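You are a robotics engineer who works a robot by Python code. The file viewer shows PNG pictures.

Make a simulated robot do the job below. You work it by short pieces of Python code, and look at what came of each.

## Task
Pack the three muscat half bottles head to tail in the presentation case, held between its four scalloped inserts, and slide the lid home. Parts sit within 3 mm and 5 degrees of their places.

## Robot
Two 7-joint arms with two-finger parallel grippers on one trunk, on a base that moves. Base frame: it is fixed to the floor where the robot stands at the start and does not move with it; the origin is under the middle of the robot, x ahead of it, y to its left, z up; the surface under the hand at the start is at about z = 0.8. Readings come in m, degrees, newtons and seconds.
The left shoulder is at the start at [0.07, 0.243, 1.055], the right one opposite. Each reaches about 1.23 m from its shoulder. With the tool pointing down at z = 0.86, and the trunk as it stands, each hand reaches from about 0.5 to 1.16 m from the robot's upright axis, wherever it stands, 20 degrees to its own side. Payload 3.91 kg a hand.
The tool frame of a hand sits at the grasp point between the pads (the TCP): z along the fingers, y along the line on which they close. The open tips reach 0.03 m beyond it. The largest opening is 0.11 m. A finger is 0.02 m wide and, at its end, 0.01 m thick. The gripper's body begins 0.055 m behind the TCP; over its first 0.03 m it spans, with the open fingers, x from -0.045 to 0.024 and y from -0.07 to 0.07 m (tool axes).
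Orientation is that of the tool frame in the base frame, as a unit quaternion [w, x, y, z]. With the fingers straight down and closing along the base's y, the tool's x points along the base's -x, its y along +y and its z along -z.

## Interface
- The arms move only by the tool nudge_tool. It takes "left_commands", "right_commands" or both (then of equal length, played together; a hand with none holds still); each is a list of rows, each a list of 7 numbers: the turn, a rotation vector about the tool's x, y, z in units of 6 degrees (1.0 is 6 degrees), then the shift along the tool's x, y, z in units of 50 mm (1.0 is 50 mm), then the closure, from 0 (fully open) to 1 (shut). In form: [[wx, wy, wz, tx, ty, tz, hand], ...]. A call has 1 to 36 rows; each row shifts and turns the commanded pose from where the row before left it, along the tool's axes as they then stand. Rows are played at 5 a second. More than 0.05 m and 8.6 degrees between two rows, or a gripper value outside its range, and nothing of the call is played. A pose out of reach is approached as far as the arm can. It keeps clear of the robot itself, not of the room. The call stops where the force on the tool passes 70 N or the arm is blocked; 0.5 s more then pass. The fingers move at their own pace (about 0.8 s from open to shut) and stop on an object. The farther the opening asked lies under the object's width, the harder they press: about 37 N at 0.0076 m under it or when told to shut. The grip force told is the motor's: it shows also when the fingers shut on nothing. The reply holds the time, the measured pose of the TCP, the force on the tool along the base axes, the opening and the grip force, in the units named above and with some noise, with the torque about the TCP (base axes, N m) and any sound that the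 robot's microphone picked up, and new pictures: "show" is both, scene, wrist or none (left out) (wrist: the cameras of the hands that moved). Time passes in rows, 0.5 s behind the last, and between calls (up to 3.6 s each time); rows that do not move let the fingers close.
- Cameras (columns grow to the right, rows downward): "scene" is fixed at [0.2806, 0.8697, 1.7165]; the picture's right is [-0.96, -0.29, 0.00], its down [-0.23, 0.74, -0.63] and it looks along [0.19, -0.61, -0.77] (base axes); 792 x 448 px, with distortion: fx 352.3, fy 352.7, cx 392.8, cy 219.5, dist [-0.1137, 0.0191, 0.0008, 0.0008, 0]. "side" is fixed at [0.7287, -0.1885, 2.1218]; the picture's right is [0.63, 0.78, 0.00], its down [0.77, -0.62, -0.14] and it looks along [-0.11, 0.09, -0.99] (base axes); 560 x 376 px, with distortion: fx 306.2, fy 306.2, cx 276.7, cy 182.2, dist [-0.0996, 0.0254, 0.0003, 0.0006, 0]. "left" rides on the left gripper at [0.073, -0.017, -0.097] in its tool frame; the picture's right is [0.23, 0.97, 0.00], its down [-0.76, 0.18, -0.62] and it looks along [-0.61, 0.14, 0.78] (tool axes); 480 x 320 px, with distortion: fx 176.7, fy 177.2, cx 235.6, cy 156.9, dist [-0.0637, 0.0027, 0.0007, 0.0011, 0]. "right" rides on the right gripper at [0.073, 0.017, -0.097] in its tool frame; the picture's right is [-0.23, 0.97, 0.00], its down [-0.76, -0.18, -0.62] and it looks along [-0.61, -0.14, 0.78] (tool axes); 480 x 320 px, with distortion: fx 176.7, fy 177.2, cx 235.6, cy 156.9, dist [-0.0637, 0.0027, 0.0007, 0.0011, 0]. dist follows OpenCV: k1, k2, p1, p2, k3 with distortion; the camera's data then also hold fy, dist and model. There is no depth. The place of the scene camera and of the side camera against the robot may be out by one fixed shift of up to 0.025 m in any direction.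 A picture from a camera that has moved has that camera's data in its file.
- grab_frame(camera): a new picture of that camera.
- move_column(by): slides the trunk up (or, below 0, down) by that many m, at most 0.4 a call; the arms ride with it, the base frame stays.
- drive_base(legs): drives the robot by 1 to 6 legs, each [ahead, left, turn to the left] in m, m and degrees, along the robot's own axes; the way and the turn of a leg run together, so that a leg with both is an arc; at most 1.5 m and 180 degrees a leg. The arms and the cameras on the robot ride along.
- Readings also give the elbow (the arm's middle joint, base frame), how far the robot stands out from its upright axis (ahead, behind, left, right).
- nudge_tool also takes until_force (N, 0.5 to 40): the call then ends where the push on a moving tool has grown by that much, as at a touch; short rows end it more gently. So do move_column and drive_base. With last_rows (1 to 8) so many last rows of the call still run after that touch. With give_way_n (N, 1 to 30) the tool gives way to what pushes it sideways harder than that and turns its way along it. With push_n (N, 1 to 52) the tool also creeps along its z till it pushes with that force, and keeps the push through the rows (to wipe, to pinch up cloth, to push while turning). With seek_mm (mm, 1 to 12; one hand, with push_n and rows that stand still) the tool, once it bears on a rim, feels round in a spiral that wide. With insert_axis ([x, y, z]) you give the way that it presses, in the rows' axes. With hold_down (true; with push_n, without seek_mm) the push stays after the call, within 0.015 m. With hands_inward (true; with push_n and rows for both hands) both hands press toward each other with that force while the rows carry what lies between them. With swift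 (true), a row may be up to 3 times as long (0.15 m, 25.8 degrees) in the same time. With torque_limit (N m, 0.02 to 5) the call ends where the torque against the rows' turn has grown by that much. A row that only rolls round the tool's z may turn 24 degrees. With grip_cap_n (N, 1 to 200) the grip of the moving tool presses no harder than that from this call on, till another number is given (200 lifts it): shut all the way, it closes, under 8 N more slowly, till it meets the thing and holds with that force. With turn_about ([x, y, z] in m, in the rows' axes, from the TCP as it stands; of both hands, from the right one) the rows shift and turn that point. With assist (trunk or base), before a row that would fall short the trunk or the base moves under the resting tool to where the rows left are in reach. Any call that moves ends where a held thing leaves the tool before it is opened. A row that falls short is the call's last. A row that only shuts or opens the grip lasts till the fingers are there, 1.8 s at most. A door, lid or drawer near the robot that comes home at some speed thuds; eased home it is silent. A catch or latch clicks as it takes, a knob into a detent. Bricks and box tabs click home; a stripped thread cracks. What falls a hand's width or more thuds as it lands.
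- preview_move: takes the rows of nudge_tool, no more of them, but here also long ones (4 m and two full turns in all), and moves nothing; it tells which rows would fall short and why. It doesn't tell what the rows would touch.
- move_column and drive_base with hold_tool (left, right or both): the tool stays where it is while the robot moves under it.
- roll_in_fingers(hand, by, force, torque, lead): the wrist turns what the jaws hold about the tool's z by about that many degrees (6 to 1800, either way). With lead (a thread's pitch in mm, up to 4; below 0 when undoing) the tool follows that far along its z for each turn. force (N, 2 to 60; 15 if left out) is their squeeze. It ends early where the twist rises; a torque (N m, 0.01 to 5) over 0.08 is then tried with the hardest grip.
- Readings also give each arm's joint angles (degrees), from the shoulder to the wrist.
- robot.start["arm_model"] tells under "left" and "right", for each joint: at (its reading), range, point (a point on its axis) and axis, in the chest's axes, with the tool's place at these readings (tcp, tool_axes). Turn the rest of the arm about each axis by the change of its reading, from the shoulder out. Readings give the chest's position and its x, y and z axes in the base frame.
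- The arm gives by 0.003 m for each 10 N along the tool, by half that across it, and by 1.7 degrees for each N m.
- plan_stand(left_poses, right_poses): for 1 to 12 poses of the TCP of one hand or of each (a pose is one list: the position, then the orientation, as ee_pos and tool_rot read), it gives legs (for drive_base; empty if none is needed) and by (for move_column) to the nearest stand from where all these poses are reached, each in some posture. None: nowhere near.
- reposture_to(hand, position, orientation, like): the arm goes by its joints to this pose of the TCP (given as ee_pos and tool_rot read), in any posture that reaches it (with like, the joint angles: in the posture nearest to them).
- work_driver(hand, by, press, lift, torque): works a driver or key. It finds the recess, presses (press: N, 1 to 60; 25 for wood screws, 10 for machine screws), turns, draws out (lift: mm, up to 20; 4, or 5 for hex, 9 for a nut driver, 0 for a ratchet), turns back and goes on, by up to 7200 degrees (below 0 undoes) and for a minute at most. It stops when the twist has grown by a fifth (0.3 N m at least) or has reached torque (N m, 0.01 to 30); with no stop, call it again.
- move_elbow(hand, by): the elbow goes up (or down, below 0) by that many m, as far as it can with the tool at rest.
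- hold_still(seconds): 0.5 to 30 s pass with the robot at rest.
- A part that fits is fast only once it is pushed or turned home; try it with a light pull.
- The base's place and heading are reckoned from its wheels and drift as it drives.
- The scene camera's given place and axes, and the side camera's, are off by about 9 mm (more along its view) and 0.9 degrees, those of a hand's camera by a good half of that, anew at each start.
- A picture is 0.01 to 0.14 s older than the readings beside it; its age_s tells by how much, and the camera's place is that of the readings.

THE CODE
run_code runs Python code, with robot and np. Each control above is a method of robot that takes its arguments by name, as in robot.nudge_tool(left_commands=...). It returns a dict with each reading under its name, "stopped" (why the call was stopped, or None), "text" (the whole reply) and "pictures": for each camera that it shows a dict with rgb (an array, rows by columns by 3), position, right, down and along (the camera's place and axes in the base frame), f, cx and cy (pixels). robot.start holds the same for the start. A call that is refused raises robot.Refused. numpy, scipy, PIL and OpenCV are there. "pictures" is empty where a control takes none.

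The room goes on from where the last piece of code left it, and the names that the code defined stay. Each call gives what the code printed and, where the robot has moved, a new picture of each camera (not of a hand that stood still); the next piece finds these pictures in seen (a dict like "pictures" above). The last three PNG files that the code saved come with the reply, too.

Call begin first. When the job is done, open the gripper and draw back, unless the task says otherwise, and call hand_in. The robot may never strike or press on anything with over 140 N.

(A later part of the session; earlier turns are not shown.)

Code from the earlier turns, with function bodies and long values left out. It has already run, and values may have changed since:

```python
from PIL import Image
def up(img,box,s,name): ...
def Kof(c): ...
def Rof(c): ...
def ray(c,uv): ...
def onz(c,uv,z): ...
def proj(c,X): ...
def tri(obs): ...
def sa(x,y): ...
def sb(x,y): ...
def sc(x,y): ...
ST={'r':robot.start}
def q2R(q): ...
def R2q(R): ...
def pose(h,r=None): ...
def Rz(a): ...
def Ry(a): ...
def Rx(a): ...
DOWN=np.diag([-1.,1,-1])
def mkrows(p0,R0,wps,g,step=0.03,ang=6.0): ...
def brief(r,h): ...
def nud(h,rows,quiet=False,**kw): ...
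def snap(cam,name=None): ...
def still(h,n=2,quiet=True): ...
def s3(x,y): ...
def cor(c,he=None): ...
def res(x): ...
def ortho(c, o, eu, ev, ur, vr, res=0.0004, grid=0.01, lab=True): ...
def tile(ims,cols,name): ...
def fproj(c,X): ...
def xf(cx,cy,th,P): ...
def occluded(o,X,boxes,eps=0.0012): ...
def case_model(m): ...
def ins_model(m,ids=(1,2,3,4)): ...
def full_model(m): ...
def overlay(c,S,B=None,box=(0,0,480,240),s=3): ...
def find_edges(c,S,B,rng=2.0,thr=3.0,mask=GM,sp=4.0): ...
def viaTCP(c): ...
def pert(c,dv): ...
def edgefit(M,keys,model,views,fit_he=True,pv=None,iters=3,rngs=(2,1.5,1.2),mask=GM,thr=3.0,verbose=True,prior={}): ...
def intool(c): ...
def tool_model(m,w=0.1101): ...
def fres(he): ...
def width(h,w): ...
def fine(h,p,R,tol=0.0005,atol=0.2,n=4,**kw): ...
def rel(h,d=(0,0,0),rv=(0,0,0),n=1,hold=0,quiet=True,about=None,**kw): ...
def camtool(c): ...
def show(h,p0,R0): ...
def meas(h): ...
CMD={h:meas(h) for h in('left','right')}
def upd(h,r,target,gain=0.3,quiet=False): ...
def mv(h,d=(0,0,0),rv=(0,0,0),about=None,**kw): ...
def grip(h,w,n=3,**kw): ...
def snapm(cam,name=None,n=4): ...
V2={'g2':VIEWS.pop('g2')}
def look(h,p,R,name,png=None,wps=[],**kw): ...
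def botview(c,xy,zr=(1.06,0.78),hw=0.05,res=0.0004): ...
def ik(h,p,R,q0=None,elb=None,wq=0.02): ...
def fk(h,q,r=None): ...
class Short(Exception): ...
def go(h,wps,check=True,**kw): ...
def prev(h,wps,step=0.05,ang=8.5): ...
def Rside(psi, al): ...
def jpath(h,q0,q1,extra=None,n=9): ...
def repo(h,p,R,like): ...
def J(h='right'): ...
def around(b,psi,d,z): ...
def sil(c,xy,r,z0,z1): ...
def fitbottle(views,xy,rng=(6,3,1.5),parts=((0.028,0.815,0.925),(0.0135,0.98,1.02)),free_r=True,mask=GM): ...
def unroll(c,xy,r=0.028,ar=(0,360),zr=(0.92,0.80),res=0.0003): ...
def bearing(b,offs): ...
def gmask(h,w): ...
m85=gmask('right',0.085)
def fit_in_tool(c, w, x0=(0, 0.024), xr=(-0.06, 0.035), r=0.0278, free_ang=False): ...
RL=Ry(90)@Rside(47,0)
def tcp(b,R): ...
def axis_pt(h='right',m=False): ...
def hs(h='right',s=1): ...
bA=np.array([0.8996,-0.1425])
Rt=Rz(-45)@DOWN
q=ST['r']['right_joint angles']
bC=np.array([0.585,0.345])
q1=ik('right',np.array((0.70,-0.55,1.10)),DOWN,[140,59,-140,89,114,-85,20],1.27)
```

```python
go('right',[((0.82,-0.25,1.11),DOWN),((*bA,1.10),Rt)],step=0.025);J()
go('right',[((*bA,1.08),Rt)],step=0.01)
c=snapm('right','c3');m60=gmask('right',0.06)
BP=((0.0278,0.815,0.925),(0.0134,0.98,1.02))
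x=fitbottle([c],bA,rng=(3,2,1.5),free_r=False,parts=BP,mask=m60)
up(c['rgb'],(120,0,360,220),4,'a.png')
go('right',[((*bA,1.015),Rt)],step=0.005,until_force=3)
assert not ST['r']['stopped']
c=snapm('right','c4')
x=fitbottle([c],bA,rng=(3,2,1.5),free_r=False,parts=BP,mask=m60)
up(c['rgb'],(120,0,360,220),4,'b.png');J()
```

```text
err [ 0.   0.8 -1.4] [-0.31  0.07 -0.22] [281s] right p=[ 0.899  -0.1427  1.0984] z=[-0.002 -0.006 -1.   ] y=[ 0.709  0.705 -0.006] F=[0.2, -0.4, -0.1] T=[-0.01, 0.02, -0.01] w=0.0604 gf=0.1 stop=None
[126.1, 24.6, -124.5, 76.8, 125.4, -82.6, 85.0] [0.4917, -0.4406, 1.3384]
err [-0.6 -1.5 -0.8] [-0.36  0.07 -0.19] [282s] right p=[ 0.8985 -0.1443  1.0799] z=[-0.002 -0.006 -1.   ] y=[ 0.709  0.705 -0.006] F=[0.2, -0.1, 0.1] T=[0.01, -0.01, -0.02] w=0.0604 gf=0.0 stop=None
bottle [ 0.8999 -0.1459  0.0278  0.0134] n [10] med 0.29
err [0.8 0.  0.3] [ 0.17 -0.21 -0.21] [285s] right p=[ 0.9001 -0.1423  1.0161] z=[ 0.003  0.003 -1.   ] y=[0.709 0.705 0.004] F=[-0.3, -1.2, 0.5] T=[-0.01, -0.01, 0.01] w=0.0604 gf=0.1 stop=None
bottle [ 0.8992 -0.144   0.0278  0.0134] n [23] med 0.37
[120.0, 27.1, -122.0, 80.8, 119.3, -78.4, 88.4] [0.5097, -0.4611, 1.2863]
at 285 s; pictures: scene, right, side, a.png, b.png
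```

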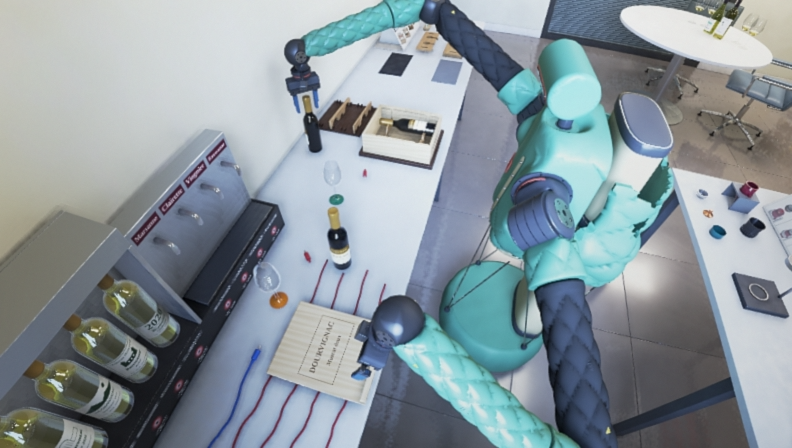

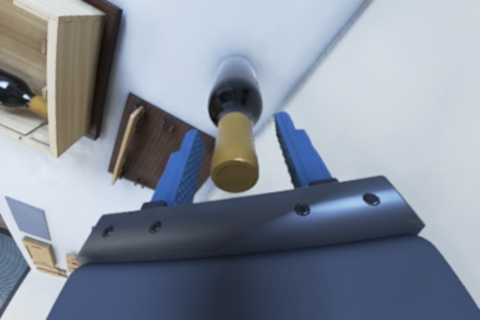

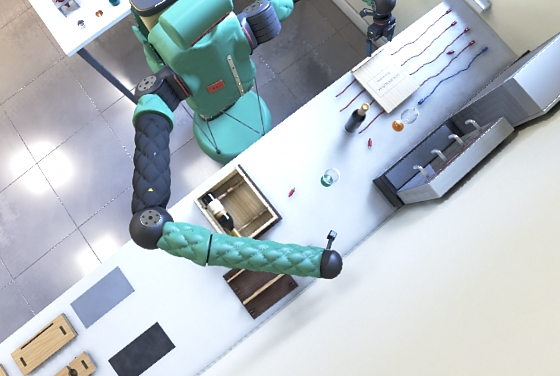

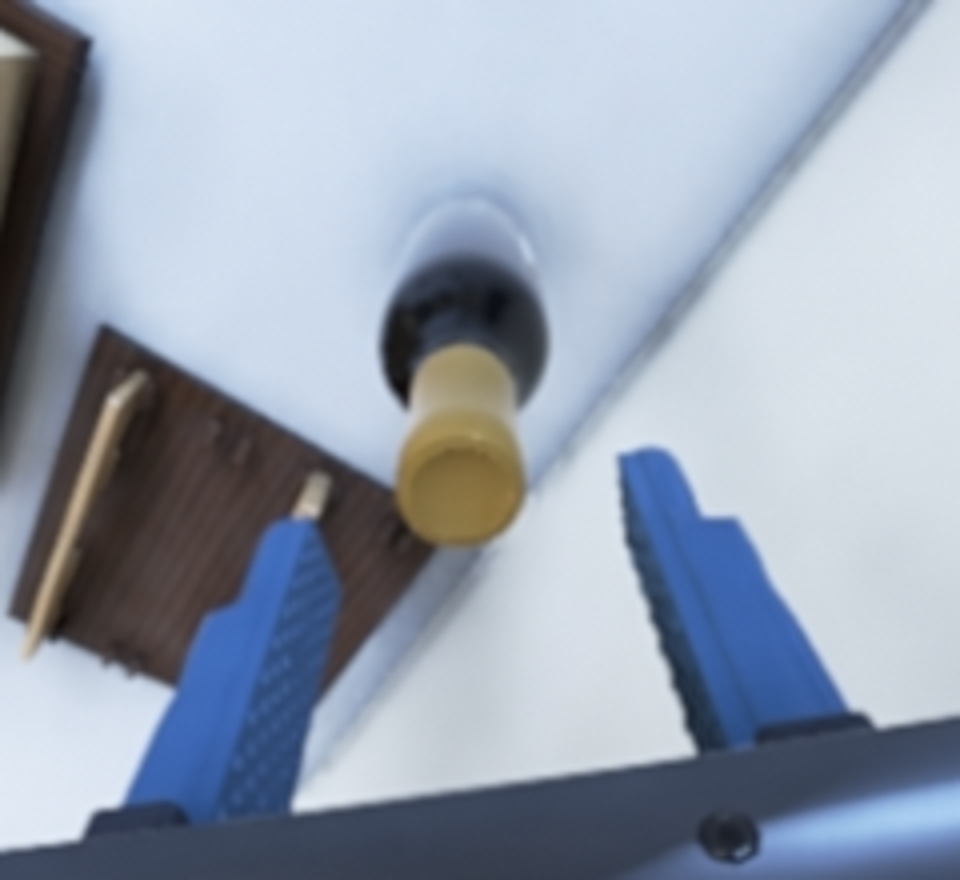

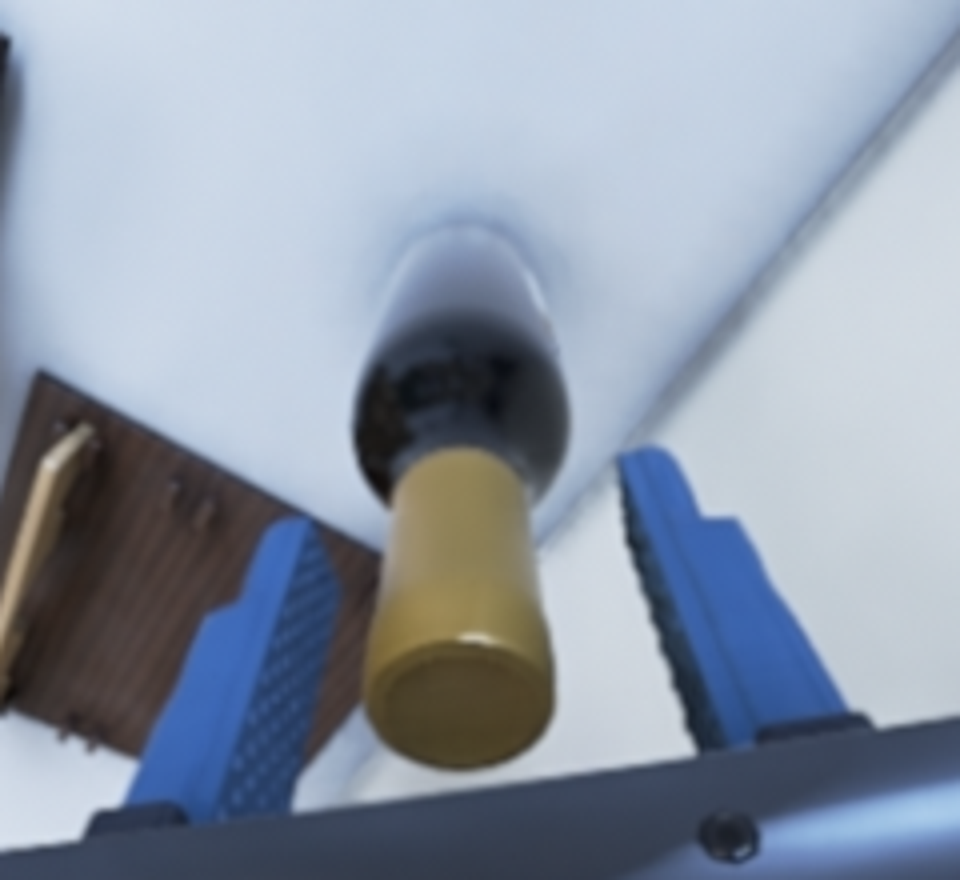

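```python
go('right',[((0.8993,-0.1438,1.015),Rt)],step=0.002,gain=0.1)
grip('right',0.034);grip('right',0.0)
mv('right',(0,0,0.01),step=0.003,gain=0);F,T=hs()
assert F[2]<-5
go('right',[((0.8993,-0.1438,1.14),Rt)],step=0.015)
Re=Rz(106)@DOWN;bS=np.array([0.766,-0.586])
go('right',[((0.83,-0.365,1.14),Rz(30)@DOWN),((*bS,1.14),Re)],step=0.015,ang=4);J()
go('right',[((*bS,1.025),Re)],step=0.01,gain=0.3)
def setdown(h='right'):
    r=mv(h,(0,0,-0.016),step=0.0008,until_force=4,gain=0,hold=0);F,T=hs(h,0.6)
    for i in range(3):
        if F[2]>-1.5:break
        mv(h,(0,0,-0.0006),step=0.0006,gain=0,hold=0,quiet=True);F,T=hs(h,0.6)
    return F
F=setdown()
```

```text
err [-0.5 -0.9 -0.3] [ 0.11 -0.18 -0.21] [286s] right p=[ 0.8982 -0.1444  1.0152] z=[ 0.003  0.003 -1.   ] y=[0.709 0.705 0.004] F=[-1.1, -0.5, 0.6] T=[-0.01, -0.01, 0.0] w=0.0604 gf=0.0 stop=None
err [-0.6 -0.4 -0.2] [ 0.04 -0.05 -0.19] [286s] right p=[ 0.898  -0.144   1.0153] z=[ 0.001  0.002 -1.   ] y=[0.709 0.705 0.002] F=[-0.2, 0.6, -0.1] T=[0.02, 0.02, 0.03] w=0.0344 gf=0.0 stop=None
err [-0.7 -0.5 -0.7] [-0.04  0.02 -0.05] [288s] right p=[ 0.8983 -0.1443  1.015 ] z=[ 0.  0. -1.] y=[0.707 0.707 0.   ] F=[-1.4, -0.5, 1.3] T=[-0.06, 0.0, 0.04] w=0.0282 gf=37.4 stop=None
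err [ 0.8 -0.  -0.9] [ 0.03 -0.08 -0.11] [289s] right p=[ 0.9004 -0.1449  1.0247] z=[ 0.  0. -1.] y=[0.709 0.705 0.   ] F=[0.3, -0.4, -7.7] T=[-0.03, -0.04, 0.03] w=0.0282 gf=36.9 stop=None
[290s] right p=[ 0.9005 -0.1451  1.0245] z=[ 0.  0. -1.] y=[0.709 0.705 0.   ] F=[-0.3, -0.5, -7.5] T=[0.0, -0.04, 0.02] w=0.0282 gf=37.1 stop=None
err [ 0.7 -1.  -1.3] [ 0.   -0.07 -0.15] [292s] right p=[ 0.8998 -0.1448  1.1387] z=[ 0.  0. -1.] y=[0.709 0.705 0.   ] F=[-0.5, 0.0, -6.6] T=[0.0, -0.03, -0.02] w=0.0282 gf=37.2 stop=None
err [ 0.5 -1.2 -1. ] [ 0.06  0.25 -0.18] [301s] right p=[ 0.7655 -0.5878  1.1391] z=[-0.004  0.001 -1.   ] y=[-0.962 -0.273  0.004] F=[0.3, -0.3, -6.2] T=[0.03, 0.0, 0.01] w=0.0282 gf=36.5 stop=None
[126.1, 64.2, -109.9, 84.6, 104.0, -104.2, -86.4] [0.2916, -0.7184, 1.2036]
err [ 1.8 -1.6  0.1] [ 0.05  0.3  -0.17] [304s] right p=[ 0.7672 -0.5882  1.0247] z=[-0.004  0.001 -1.   ] y=[-0.962 -0.273  0.004] F=[-0.3, -0.1, -7.4] T=[0.0, 0.01, -0.03] w=0.0282 gf=37.1 stop=None
[308s] right p=[ 0.7661 -0.5863  1.0141] z=[-0.004  0.001 -1.   ] y=[-0.962 -0.273  0.004] F=[-0.5, -0.2, -5.7] T=[-0.02, 0.0, 0.01] w=0.0282 gf=37.5 stop=stopped in row 16 (right hand): the force on the tool changed by as much as was asked; the commanded pose now lies on the row's line, as far along as the tool got
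   >> stopped in row 16 (right hand): the force on the tool changed by as much as was asked; the commanded pose now lies on the row's line, as far along as the tool got
[309s] right p=[ 0.7661 -0.5864  1.0141] z=[-0.004  0.001 -1.   ] y=[-0.962 -0.273  0.004] F=[-0.1, -0.6, -7.1] T=[0.04, 0.01, 0.0] w=0.0282 gf=36.9 stop=None
[310s] right p=[ 0.766  -0.586   1.0141] z=[-0.003 -0.    -1.   ] y=[-0.962 -0.273  0.003] F=[0.4, -0.6, -4.8] T=[-0.04, -0.01, 0.0] w=0.0282 gf=36.6 stop=None
[310s] right p=[ 0.766  -0.586   1.0141] z=[-0.003 -0.    -1.   ] y=[-0.962 -0.273  0.003] F=[0.5, -0.4, -4.5] T=[-0.06, -0.01, 0.0] w=0.0282 gf=36.7 stop=None
[312s] right p=[ 0.7658 -0.5859  1.0141] z=[-0.001 -0.002 -1.   ] y=[-0.962 -0.272  0.002] F=[-0.1, 0.1, -1.8] T=[-0.04, -0.04, -0.04] w=0.0282 gf=37.5 stop=None
at 312 s; pictures: scene, right, side
```

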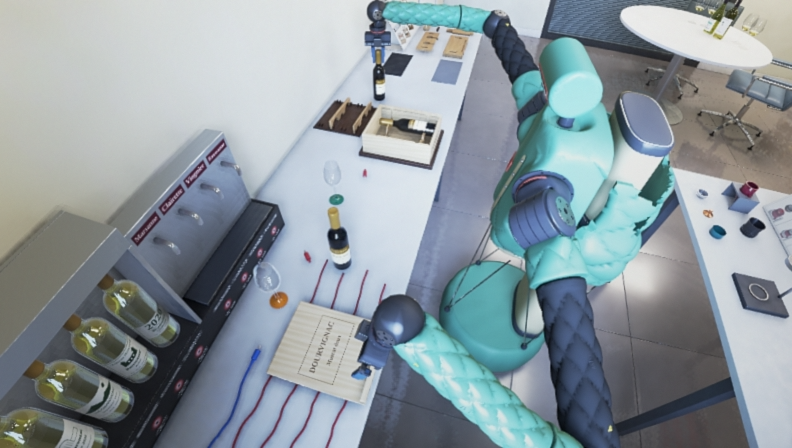

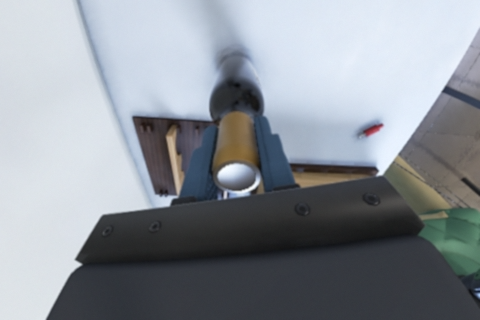

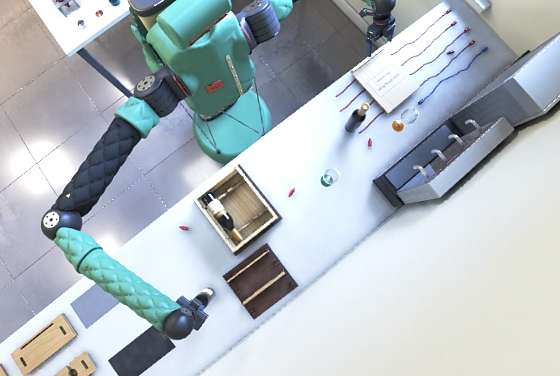

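```python
grip('right',0.06,n=4)
mv('right',(0,0,0.08),step=0.008,until_force=4)
assert not ST['r']['stopped']
go('right',[((0.66,-0.60,1.15),Re)],step=0.02);J()
q=ST['r']['right_joint angles']
btL=np.array([0.5327,-0.2092,0.8475])
for nm,p,R in[('high',(0.64,-0.62,1.15),Rside(20,0)),('pre',around(bS,20,0.12,0.92),Rside(20,0)),('grasp',around(bS,20,0.024,0.89),Rside(20,0)),('RLup',tcp(btL+[0,0,0.14],RL),RL),('RL',tcp(btL,RL),RL),('RMup',(0.6,-0.275,1.0),DOWN),('RM',(0.6,-0.275,0.87),DOWN)]:
    for w in([-60,-30,-20],[120,-60,-100]):
        print(nm,*ik('right',np.array(p),R,[140,70,-140,110]+w,1.2))
```

```text
err [-0.5  0.5  1.4] [-0.01  0.06 -0.03] [313s] right p=[ 0.7661 -0.5858  1.0142] z=[-0.006 -0.001 -1.   ] y=[-0.963 -0.27   0.006] F=[0.2, -0.4, -0.1] T=[0.0, 0.02, -0.01] w=0.0599 gf=0.2 stop=None
err [ 0.2 -0.5 -0. ] [ 0.26 -0.28 -0.03] [317s] right p=[ 0.7667 -0.5869  1.092 ] z=[ 0.001  0.004 -1.   ] y=[-0.962 -0.272 -0.002] F=[0.6, 0.5, -0.2] T=[0.01, -0.02, 0.01] w=0.0599 gf=0.1 stop=None
err [-0.3 -2.  -0.7] [ 0.16 -0.1   0.27] [319s] right p=[ 0.6594 -0.6019  1.1496] z=[ 0.001  0.002 -1.   ] y=[-0.96  -0.28  -0.002] F=[-0.4, 0.1, 0.6] T=[0.0, 0.01, -0.03] w=0.0599 gf=0.0 stop=None
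[128.7, 75.1, -105.6, 97.7, 102.9, -109.9, -82.6] [0.2099, -0.7551, 1.1601]
high [  44.  111.  -46.  118.   54.   10. -131.] 0.0 [-0.03 -0.76  1.2 ] [ 0.46 -0.69  1.15]
high [  43.  111.  -45.  118.   54.   10. -132.] 0.0 [-0.03 -0.76  1.2 ] [ 0.46 -0.69  1.15]
pre [ 11. 107. -42. 115. -94. -35.   7.] 0.0 [ 0.07 -0.77  1.2 ] [ 0.47 -0.69  0.92]
pre [  32.  103.  -57.  115.   80.   27. -171.] 0.06 [ 0.04 -0.78  1.15] [ 0.47 -0.69  0.92]
grasp [ 126.   89. -146.  108.  -97.  -19.    1.] 0.01 [ 0.11 -0.78  1.06] [ 0.57 -0.66  0.89]
grasp [ -11.   84.   -4.  108.   71.   12. -171.] 0.13 [ 0.09 -0.78  1.  ] [ 0.57 -0.66  0.89]
RLup [ 141.   71. -138.  132.  -41.   47.   37.] 0.0 [ 0.21 -0.74  1.2 ] [ 0.53 -0.37  1.13]
RLup [ 141.   71. -138.  132.  139.  -47. -143.] 0.0 [ 0.21 -0.74  1.2 ] [ 0.53 -0.37  1.13]
RL [ 131.   68. -146.  132.  -46.   34.   27.] 0.0 [ 0.25 -0.74  1.18] [ 0.53 -0.37  0.99]
RL [ 131.   68. -146.  132.  134.  -34. -153.] 0.0 [ 0.25 -0.74  1.18] [ 0.53 -0.37  0.99]
RMup [ 120.   60. -110.  124.  -74.   88. -119.] 0.0 [ 0.33 -0.69  1.2 ] [ 0.6  -0.27  1.19]
RMup [ 120.   60. -110.  124.  106.  -88.   61.] 0.0 [ 0.33 -0.69  1.2 ] [ 0.6  -0.28  1.19]
RM [ 120.   58. -126.  126.  -83.   73. -117.] 0.0 [ 0.35 -0.68  1.2 ] [ 0.6  -0.27  1.06]
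RM [ 120.   58. -126.  126.   97.  -73.   63.] 0.0 [ 0.35 -0.68  1.2 ] [ 0.6  -0.28  1.06]
at 319 s; pictures: scene, right, side
```

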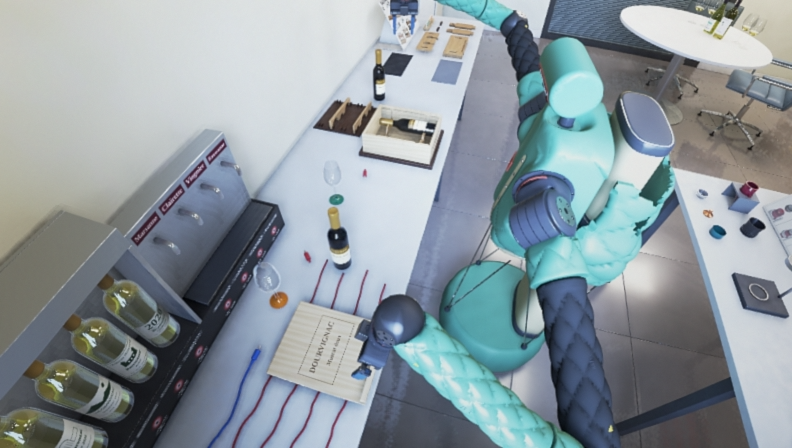

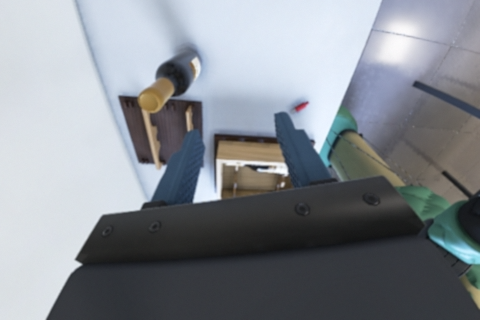

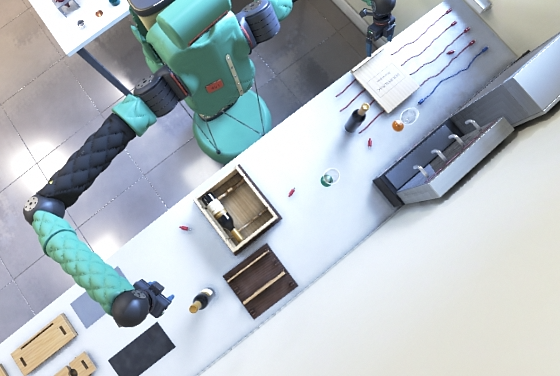

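```python
go('right',[((0.62,-0.62,1.19),Rz(60)@DOWN)],step=0.02);J()
q1=ik('right',np.array((0.62,-0.62,1.2)),Rside(8,12),[15,131,-28,120,-64,-13,7],1.40);print(q1)
jpath('right',ST['r']['right_joint angles'],q1[0])
```

```text
err [-1.9 -1.7 -0.8] [-0.23 -0.22  0.19] [321s] right p=[ 0.6174 -0.6214  1.1903] z=[ 0.005 -0.004 -1.   ] y=[-0.867  0.498 -0.006] F=[0.4, 0.3, -1.0] T=[0.01, -0.03, -0.04] w=0.0599 gf=0.1 stop=None
[135.0, 77.2, -106.8, 98.5, 103.8, -115.1, -37.4] [0.1879, -0.7596, 1.1589]
(array([ 21., 133., -32., 121., -79., -10.,  22.]), 0.0, array([-0.04, -0.65,  1.4 ]), array([ 0.44, -0.65,  1.24]))
0.0 [ 0.61 -0.62  1.19] z [ 0.01 -0.01 -1.  ] x [-0.5  -0.87 -0.  ] elb [ 0.18 -0.76  1.16]
0.12 [ 0.64 -0.71  1.12] z [ 0.25 -0.22 -0.94] x [-0.72 -0.69 -0.03] elb [ 0.15 -0.77  1.1 ]
0.25 [ 0.63 -0.8   1.08] z [ 0.4  -0.51 -0.76] x [-0.84 -0.53 -0.09] elb [ 0.09 -0.78  1.07]
0.38 [ 0.6  -0.88  1.1 ] z [ 0.48 -0.76 -0.44] x [-0.87 -0.48 -0.12] elb [ 0.02 -0.78  1.06]
0.5 [ 0.56 -0.92  1.16] z [ 0.55 -0.83 -0.03] x [-0.83 -0.55 -0.04] elb [-0.04 -0.77  1.09]
0.62 [ 0.55 -0.89  1.23] z [ 0.68 -0.67  0.3 ] x [-0.73 -0.64  0.22] elb [-0.08 -0.75  1.15]
0.75 [ 0.56 -0.81  1.27] z [ 0.86 -0.34  0.38] x [-0.51 -0.62  0.6 ] elb [-0.1  -0.73  1.23]
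0.88 [ 0.59 -0.71  1.25] z [ 0.98 -0.02  0.17] x [-0.17 -0.38  0.91] elb [-0.09 -0.69  1.32]
1.0 [ 0.62 -0.62  1.19] z [ 0.97  0.14 -0.22] x [0.22 0.03 0.98] elb [-0.04 -0.65  1.4 ]
at 321 s; pictures: scene, right, side
```

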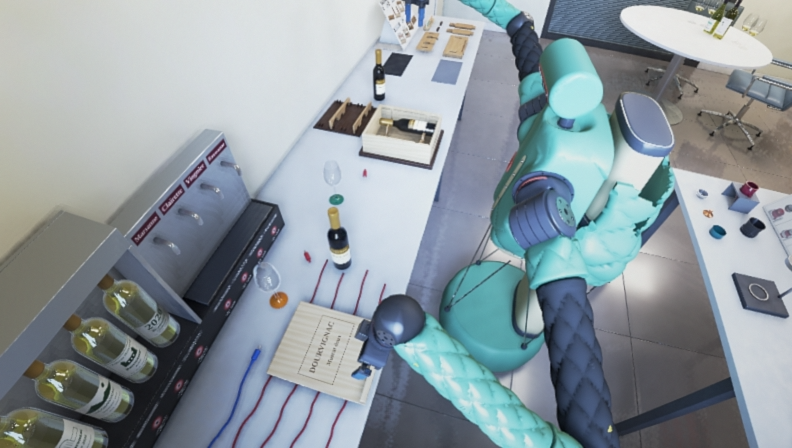

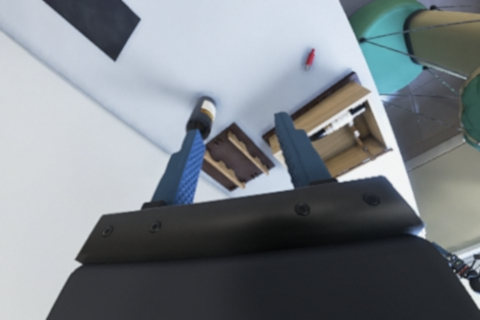

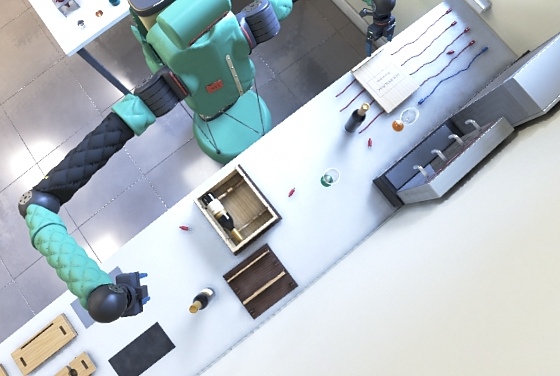

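```python
repo('right',(0.62,-0.62,1.2),Rside(8,12),q1[0])
grip('right',0.085)
c=look('right',around(bS,5,0.11,0.94),Rside(5,12),'d1',wps=[((0.62,-0.62,1.02),Rside(8,12))]);J()
c=look('right',around(bS,45,0.10,0.93),Rside(45,8),'d2',wps=[(around(bS,25,0.11,0.94),Rside(25,10))]);J()
c=look('right',around(bS,20,0.07,0.89),Rside(20,0),'d3',step=0.015,ang=4);J()
x=fitbottle([V2[v] for v in('d1','d2','d3')],bS,rng=(4,2,1.5),mask=m85);bS2=x[:2]
tile([unroll(V2[v],bS2,r=x[2],ar=(100,300)) for v in('d1','d2','d3')],3,'a.png')
tile([botview(V2[v],bS2) for v in('d1','d2','d3')],3,'b.png')
```

```text
Traceback (most recent call last):
  File "code55", line 2, in <module>
    repo('right',(0.62,-0.62,1.2),Rside(8,12),q1[0])
    ~~~~^^^^^^^^^^^^^^^^^^^^^^^^^^^^^^^^^^^^^^^^^^^^
  File "code34", line 6, in repo
    r=robot.reposture_to(hand=h,position=[float(x) for x in p],orientation=[float(x) for x in R2q(R)],like=[float(x) for x in like]);ST['r']=r
Refused: it found no way there; nothing moved
at 321 s; pictures: scene, side
```

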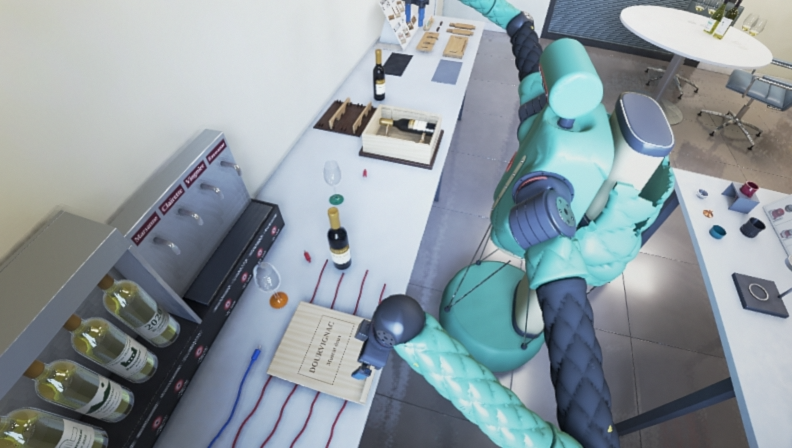

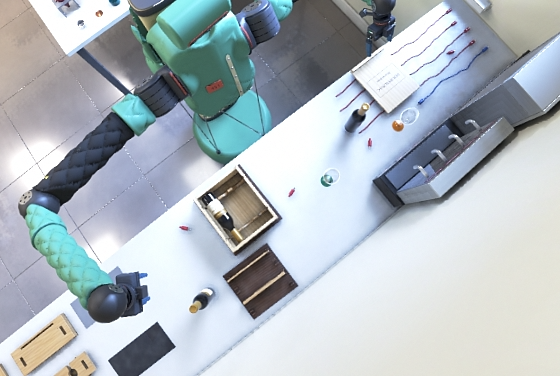

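```python
qD=[-3.7,114.8,18.5,104.9,117.4,-96.0,21.5]
jpath('right',ST['r']['right_joint angles'],qD,n=5)
repo('right',(0.60,-0.58,1.17),DOWN,qD)
qS=[15.5,131.6,-28.2,120.1,-64.5,-12.6,7.4]
repo('right',(0.64,-0.61,1.17),Rside(8,12),qS)
grip('right',0.085)
c=look('right',around(bS,5,0.11,0.94),Rside(5,12),'d1',wps=[((0.62,-0.62,1.02),Rside(8,12))]);J()
c=look('right',around(bS,45,0.10,0.93),Rside(45,8),'d2',wps=[(around(bS,25,0.11,0.94),Rside(25,10))]);J()
c=look('right',around(bS,20,0.07,0.89),Rside(20,0),'d3',step=0.015,ang=4);J()
x=fitbottle([V2[v] for v in('d1','d2','d3')],bS,rng=(4,2,1.5),mask=m85);bS2=x[:2]
tile([unroll(V2[v],bS2,r=x[2],ar=(100,300)) for v in('d1','d2','d3')],3,'a.png')
tile([botview(V2[v],bS2) for v in('d1','d2','d3')],3,'b.png')
```

```text
0.0 [ 0.61 -0.62  1.19] z [ 0.01 -0.01 -1.  ] x [-0.5  -0.87 -0.  ] elb [ 0.18 -0.76  1.16]
0.25 [ 0.58 -0.66  1.11] z [ 0.02  0.2  -0.98] x [-0.74 -0.65 -0.15] elb [ 0.13 -0.78  1.08]
0.5 [ 0.52 -0.71  1.09] z [ 0.05  0.23 -0.97] x [-0.94 -0.33 -0.13] elb [ 0.05 -0.78  1.1 ]
0.75 [ 0.51 -0.7   1.15] z [ 0.06  0.12 -0.99] x [-1.   -0.07 -0.07] elb [ 0.02 -0.76  1.19]
1.0 [ 0.59 -0.58  1.18] z [ 0.01 -0.   -1.  ] x [-1.    0.   -0.01] elb [ 0.11 -0.73  1.29]
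Traceback (most recent call last):
  File "code56", line 4, in <module>
    repo('right',(0.60,-0.58,1.17),DOWN,qD)
    ~~~~^^^^^^^^^^^^^^^^^^^^^^^^^^^^^^^^^^^
  File "code34", line 6, in repo
    r=robot.reposture_to(hand=h,position=[float(x) for x in p],orientation=[float(x) for x in R2q(R)],like=[float(x) for x in like]);ST['r']=r
Refused: it found no way there; nothing moved
at 321 s; pictures: scene, side
```

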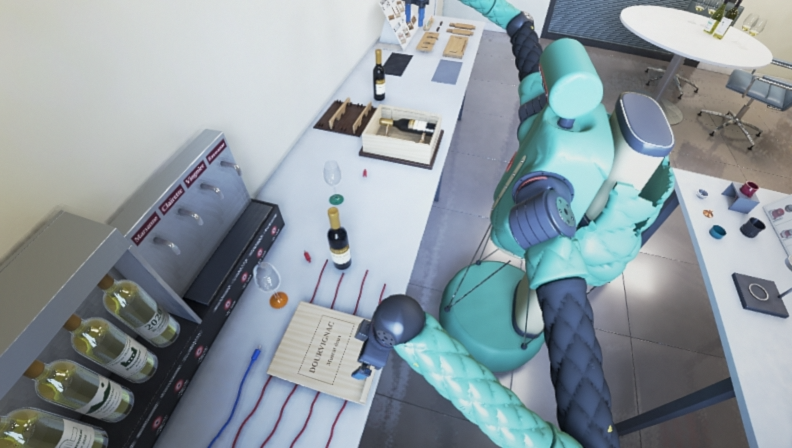

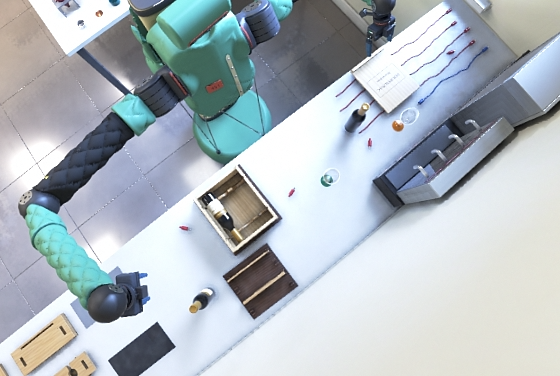

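```python
Rl=Ry(-15)@DOWN
go('right',[((0.58,-0.63,1.10),Rl)],step=0.02);J()
q1=ik('right',np.array((0.56,-0.65,1.05)),Rl,[-3.7,114.8,18.5,104.9,117.4,-80.0,21.5],1.25);print(q1)
jpath('right',ST['r']['right_joint angles'],q1[0],n=7)
repo('right',(0.56,-0.65,1.05),Rl,q1[0])
```

```text
err [-0.1 -1.5 -0.9] [-0.02 -0.36 -0.09] [324s] right p=[ 0.5789 -0.6317  1.0991] z=[ 0.264 -0.    -0.965] y=[0.002 1.    0.   ] F=[0.9, -0.3, 0.4] T=[0.0, -0.02, -0.01] w=0.0599 gf=0.0 stop=None
[130.1, 90.6, -103.5, 112.6, 94.0, -100.4, 22.5] [0.0967, -0.7849, 1.0729]
(array([ 23., 112., -20., 114., 107., -72.,  16.]), 0.0, array([ 0.02, -0.75,  1.25]), array([ 0.51, -0.65,  1.23]))
0.0 [ 0.57 -0.63  1.11] z [ 0.27 -0.   -0.96] x [-0.96  0.   -0.27] elb [ 0.09 -0.78  1.07]
0.17 [ 0.56 -0.65  1.06] z [ 0.27  0.07 -0.96] x [-0.96  0.04 -0.27] elb [ 0.06 -0.78  1.06]
0.33 [ 0.54 -0.66  1.04] z [ 0.27  0.1  -0.96] x [-0.96  0.08 -0.26] elb [ 0.03 -0.78  1.06]
0.5 [ 0.53 -0.68  1.03] z [ 0.27  0.1  -0.96] x [-0.96  0.11 -0.26] elb [-0.   -0.78  1.09]
0.67 [ 0.52 -0.69  1.03] z [ 0.27  0.07 -0.96] x [-0.96  0.11 -0.26] elb [-0.02 -0.77  1.14]
0.83 [ 0.53 -0.68  1.04] z [ 0.27  0.04 -0.96] x [-0.96  0.08 -0.26] elb [-0.01 -0.76  1.19]
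1.0 [ 0.56 -0.65  1.04] z [ 0.25  0.01 -0.97] x [-0.97  0.01 -0.25] elb [ 0.02 -0.75  1.25]
err [ 0.9  0.3 -0.9] [ 0.24 -0.12 -0.22] [332s] right p=[ 0.561  -0.6494  1.0486] z=[ 0.26   0.003 -0.966] y=[0.003 1.    0.004] F=[0.5, -0.3, 0.3] T=[0.02, -0.01, 0.02] w=0.0599 gf=0.0 stop=None
[26.3, 112.1, -21.7, 114.9, 106.5, -72.6, 16.2] [0.0171, -0.7467, 1.2447]
at 332 s; pictures: scene, right, side
```

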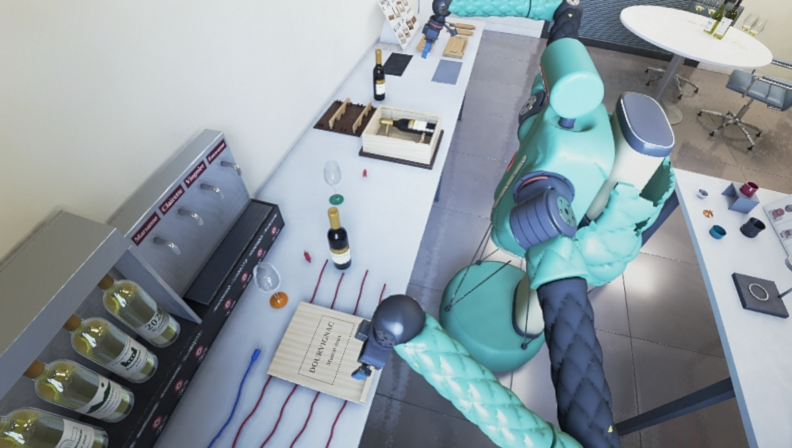

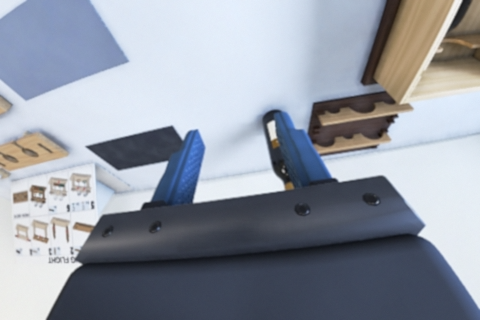

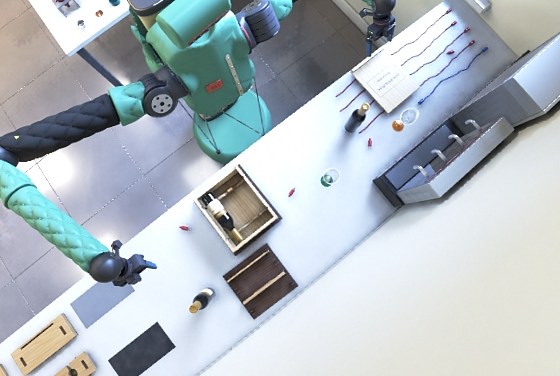

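```python
go('right',[((0.60,-0.58,1.17),DOWN)],step=0.025);J()
qS=[15.5,131.6,-28.2,120.1,-64.5,-12.6,7.4]
jpath('right',ST['r']['right_joint angles'],qS,n=5)
repo('right',(0.66,-0.61,1.17),Rside(8,12),qS)
grip('right',0.085)
c=look('right',around(bS,5,0.11,0.94),Rside(5,12),'d1',wps=[((0.62,-0.62,1.02),Rside(8,12))]);J()
c=look('right',around(bS,45,0.10,0.93),Rside(45,8),'d2',wps=[(around(bS,25,0.11,0.94),Rside(25,10))]);J()
c=look('right',around(bS,20,0.07,0.89),Rside(20,0),'d3',step=0.015,ang=4);J()
x=fitbottle([V2[v] for v in('d1','d2','d3')],bS,rng=(4,2,1.5),mask=m85);bS2=x[:2]
tile([unroll(V2[v],bS2,r=x[2],ar=(100,300)) for v in('d1','d2','d3')],3,'a.png')
tile([botview(V2[v],bS2) for v in('d1','d2','d3')],3,'b.png')
```

```text
err [-0.9  1.1 -0.5] [-0.14  0.    0.23] [333s] right p=[ 0.5979 -0.5786  1.17  ] z=[ 0.    -0.002 -1.   ] y=[-0.004  1.    -0.002] F=[-0.4, -1.0, -0.5] T=[-0.02, -0.01, -0.02] w=0.0599 gf=0.2 stop=None
[-0.5, 121.5, 9.4, 105.1, 122.3, -89.3, 17.5] [0.1075, -0.7007, 1.348]
0.0 [ 0.59 -0.58  1.18] z [ 0.01 -0.01 -1.  ] x [-1.   -0.   -0.01] elb [ 0.1  -0.7   1.35]
0.25 [ 0.65 -0.7   1.2 ] z [ 0.44 -0.6  -0.66] x [-0.9  -0.33 -0.3 ] elb [ 0.08 -0.69  1.37]
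0.5 [ 0.69 -0.71  1.28] z [ 0.79 -0.61 -0.07] x [-0.61 -0.79  0.01] elb [ 0.06 -0.68  1.38]
0.75 [ 0.69 -0.65  1.28] z [ 0.98 -0.16  0.12] x [-0.2  -0.7   0.69] elb [ 0.03 -0.67  1.39]
1.0 [ 0.65 -0.61  1.18] z [ 0.97  0.14 -0.2 ] x [0.2  0.03 0.98] elb [ 0.   -0.66  1.4 ]
err [1.3 0.3 0.2] [ 0.09  0.29 -0.16] [339s] right p=[ 0.6601 -0.6095  1.1705] z=[ 0.968  0.132 -0.211] y=[ 0.135 -0.991 -0.002] F=[0.2, -0.5, -1.0] T=[0.0, 0.01, -0.02] w=0.0599 gf=0.0 stop=None
[16.1, 130.4, -28.1, 120.2, -60.1, -11.4, 2.2] [0.0085, -0.6678, 1.3927]
err [ 0.3  0.1 -0.3] [0.04 0.18 0.  ] [340s] right p=[ 0.6597 -0.6095  1.1701] z=[ 0.968  0.135 -0.211] y=[ 0.138 -0.99  -0.002] F=[-0.5, 0.5, -0.1] T=[0.0, 0.02, 0.0] w=0.0851 gf=0.0 stop=None
err [ 0.9 -1.2 -0.3] [ 0.17 -0.03  0.42] [343s] right p=[ 0.6565 -0.5972  0.9394] z=[ 0.974  0.093 -0.207] y=[ 0.095 -0.995 -0.003] F=[-0.2, -0.3, 0.5] T=[0.01, 0.01, 0.01] w=0.0851 gf=0.1 stop=None
[-3.6, 121.8, -31.0, 124.6, -49.8, -35.6, -19.6] [0.1192, -0.7123, 1.3271]
err [-1.  -1.2  0.6] [-0.21  0.12 -0.  ] [345s] right p=[ 0.6933 -0.6583  0.9297] z=[ 0.701  0.699 -0.142] y=[ 0.706 -0.708  0.001] F=[0.4, 0.0, -0.6] T=[-0.01, 0.01, -0.01] w=0.0851 gf=0.0 stop=None
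[-16.6, 116.3, -22.4, 97.8, -130.5, -53.5, 45.2] [0.1679, -0.7302, 1.2699]
err [ 0.2  0.5 -0.3] [-0.28  0.08  0.14] [347s] right p=[ 0.6998 -0.6099  0.889 ] z=[ 0.939  0.344 -0.002] y=[ 0.344 -0.939  0.004] F=[0.6, -0.4, 0.0] T=[-0.01, -0.05, -0.03] w=0.0851 gf=0.1 stop=None
[3.7, 100.4, -31.9, 111.8, -93.3, -29.9, 2.4] [0.0961, -0.7784, 1.1417]
bottle [ 0.7661 -0.5883  0.028   0.0135] n [48, 49, 47] med 0.33
at 347 s; pictures: scene, right, side, a.png, b.png
```

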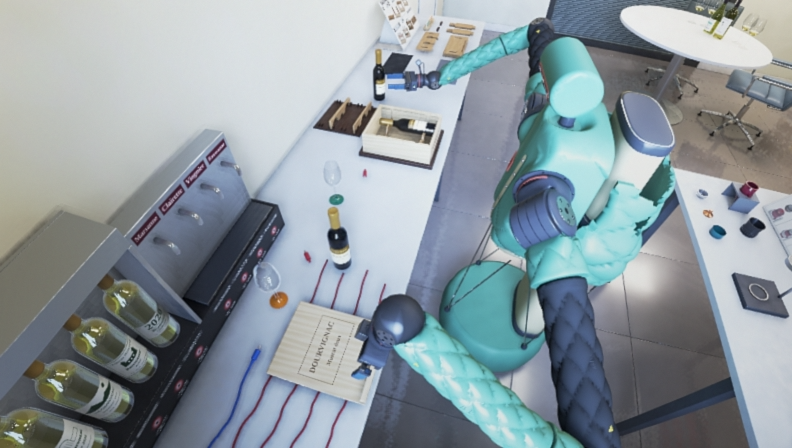

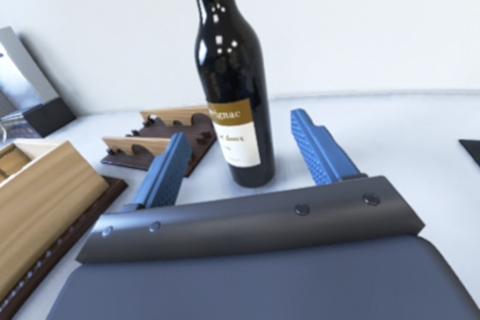

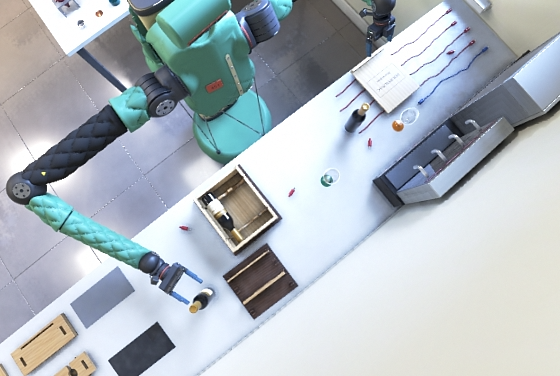

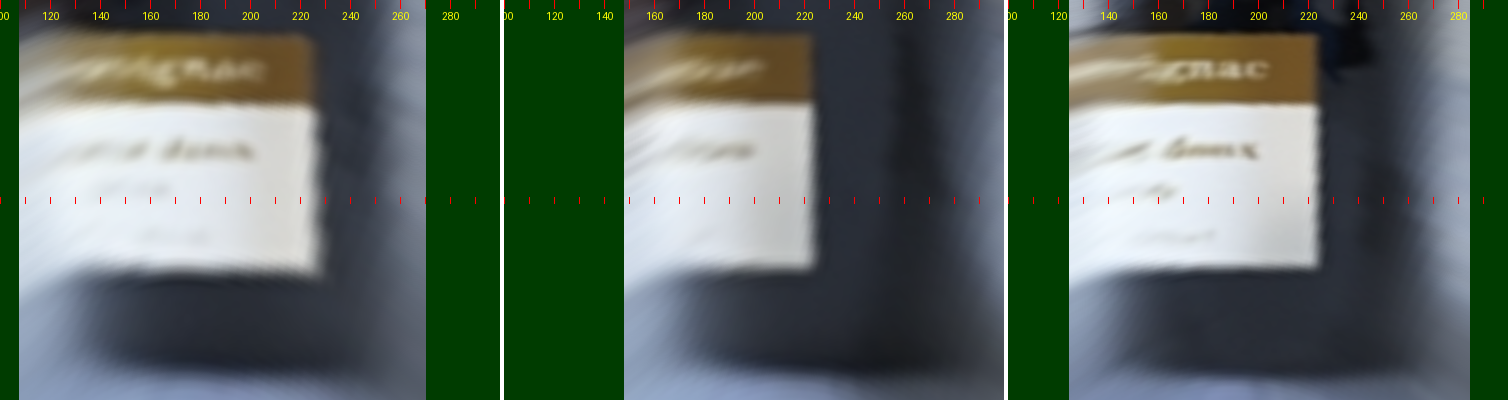

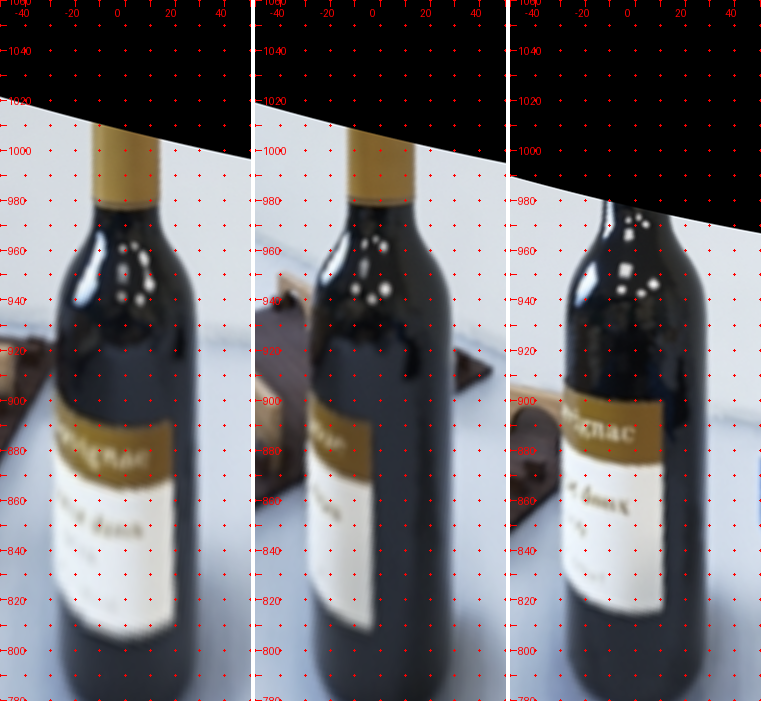

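```python
def sidegrasp(b,psi,zg=0.890,d=0.024):
    Rs=Rside(psi,0)
    go('right',[(around(b,psi,0.06,zg),Rs)],step=0.005,ang=2)
    go('right',[(around(b,psi,d,zg),Rs)],step=0.005,until_force=3,hold=2)
    assert not ST['r']['stopped']
    grip('right',0.064)
    c=snapm('right');x=fit_in_tool(c,0.064,x0=(0,d))
    if abs(x[0])>0.0007 or abs(x[1]-d)>0.001:
        mv('right',Rs@np.array([0,x[0],x[1]-d]),step=0.001,gain=0);c=snapm('right');x=fit_in_tool(c,0.064,x0=(0,d))
    grip('right',0.054);grip('right',0.0);print('grasp z',meas('right')[0][2],CMD['right'][0][2])
    mv('right',(0,0,0.012),step=0.003,gain=0);F,T=hs()
    c=snapm('right');x=fit_in_tool(c,0.057,x0=(0,d));assert F[2]<-5
    return c,x
c,x=sidegrasp(bS2,17.5);V2['d4']=c;DZ=x[1]
tile([Image.fromarray(V2[v]['rgb']).crop((140,0,340,210)).resize((600,630),Image.BICUBIC) for v in('b7','d4')],2,'a.png')
Rs=Rside(17.5,0)
W=[(tcp((0.766,-0.588,0.94),Rs),Rs),(tcp((0.70,-0.60,0.96),Rside(17.5,0)),Rside(17.5,0))]
W2=[(tcp((0.67,-0.60,0.98),Ry(45)@Rside(35,0)),Ry(45)@Rside(35,0)),(tcp((0.62,-0.56,0.99),RL),RL)]
prev('right',W+W2+[(tcp(btL+[0,0,0.14],RL),RL),(tcp(btL,RL),RL)])
```

```text
err [ 0.3 -0.3 -0.9] [ 0.12  0.01 -0.22] [348s] right p=[ 0.7081 -0.6073  0.8892] z=[0.955 0.296 0.   ] y=[ 0.296 -0.955 -0.003] F=[0.9, 0.0, 0.6] T=[0.01, 0.01, 0.0] w=0.0851 gf=0.0 stop=None
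err [ 0.1 -0.7  0.5] [ 0.13  0.05 -0.2 ] [350s] right p=[ 0.7423 -0.5962  0.8897] z=[0.954 0.299 0.   ] y=[ 0.299 -0.954 -0.003] F=[-1.4, -0.4, 0.0] T=[0.04, 0.01, 0.04] w=0.0851 gf=0.1 stop=None
err [ 0.9  0.5 -0.5] [-0.02  0.04 -0.16] [351s] right p=[ 0.7428 -0.5959  0.8895] z=[0.955 0.298 0.   ] y=[ 0.298 -0.955 -0.001] F=[-0.7, -0.2, -0.7] T=[-0.04, 0.02, -0.02] w=0.0641 gf=0.1 stop=None
bottle [0.0003 0.0227 0.0278] n [35] med 0.21
err [ 0.2 -0.3  0.2] [ 0.05  0.09 -0.15] [352s] right p=[ 0.7422 -0.5969  0.8894] z=[ 0.955  0.298 -0.001] y=[ 0.298 -0.955 -0.002] F=[-0.5, -0.6, 0.7] T=[-0.03, 0.01, 0.01] w=0.0641 gf=0.1 stop=None
bottle [-0.0006  0.0239  0.0278] n [40] med 0.2
err [ 0.7 -0.1  0.7] [ 0.15 -0.15 -0.21] [353s] right p=[ 0.742  -0.5965  0.8895] z=[0.955 0.296 0.003] y=[ 0.296 -0.955 -0.002] F=[1.2, -1.1, 0.1] T=[-0.08, 0.14, 0.01] w=0.0572 gf=14.4 stop=None
err [ 0.7 -0.   0.7] [ 0.1  -0.05 -0.27] [354s] right p=[ 0.7421 -0.5965  0.8895] z=[0.955 0.295 0.   ] y=[ 0.295 -0.955 -0.001] F=[1.5, -0.5, 0.6] T=[-0.01, 0.01, -0.03] w=0.057 gf=36.7 stop=None
grasp z 0.8908988210519104 0.8901625878489947
err [0.8 0.9 1.3] [ 0.13  0.35 -0.24] [355s] right p=[ 0.742  -0.5969  0.9031] z=[ 0.956  0.294 -0.005] y=[ 0.294 -0.956 -0.004] F=[-0.1, 0.1, -6.5] T=[-0.07, 0.19, -0.02] w=0.057 gf=35.9 stop=None
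[356s] right p=[ 0.742  -0.5971  0.9026] z=[ 0.955  0.296 -0.002] y=[ 0.296 -0.955 -0.003] F=[-0.3, -0.4, -7.0] T=[-0.05, 0.2, 0.01] w=0.057 gf=36.2 stop=None
bottle [-0.0006  0.0239  0.0278] n [29] med 0.22
26 every row is in reach
at 356 s; pictures: scene, right, side, a.png
```

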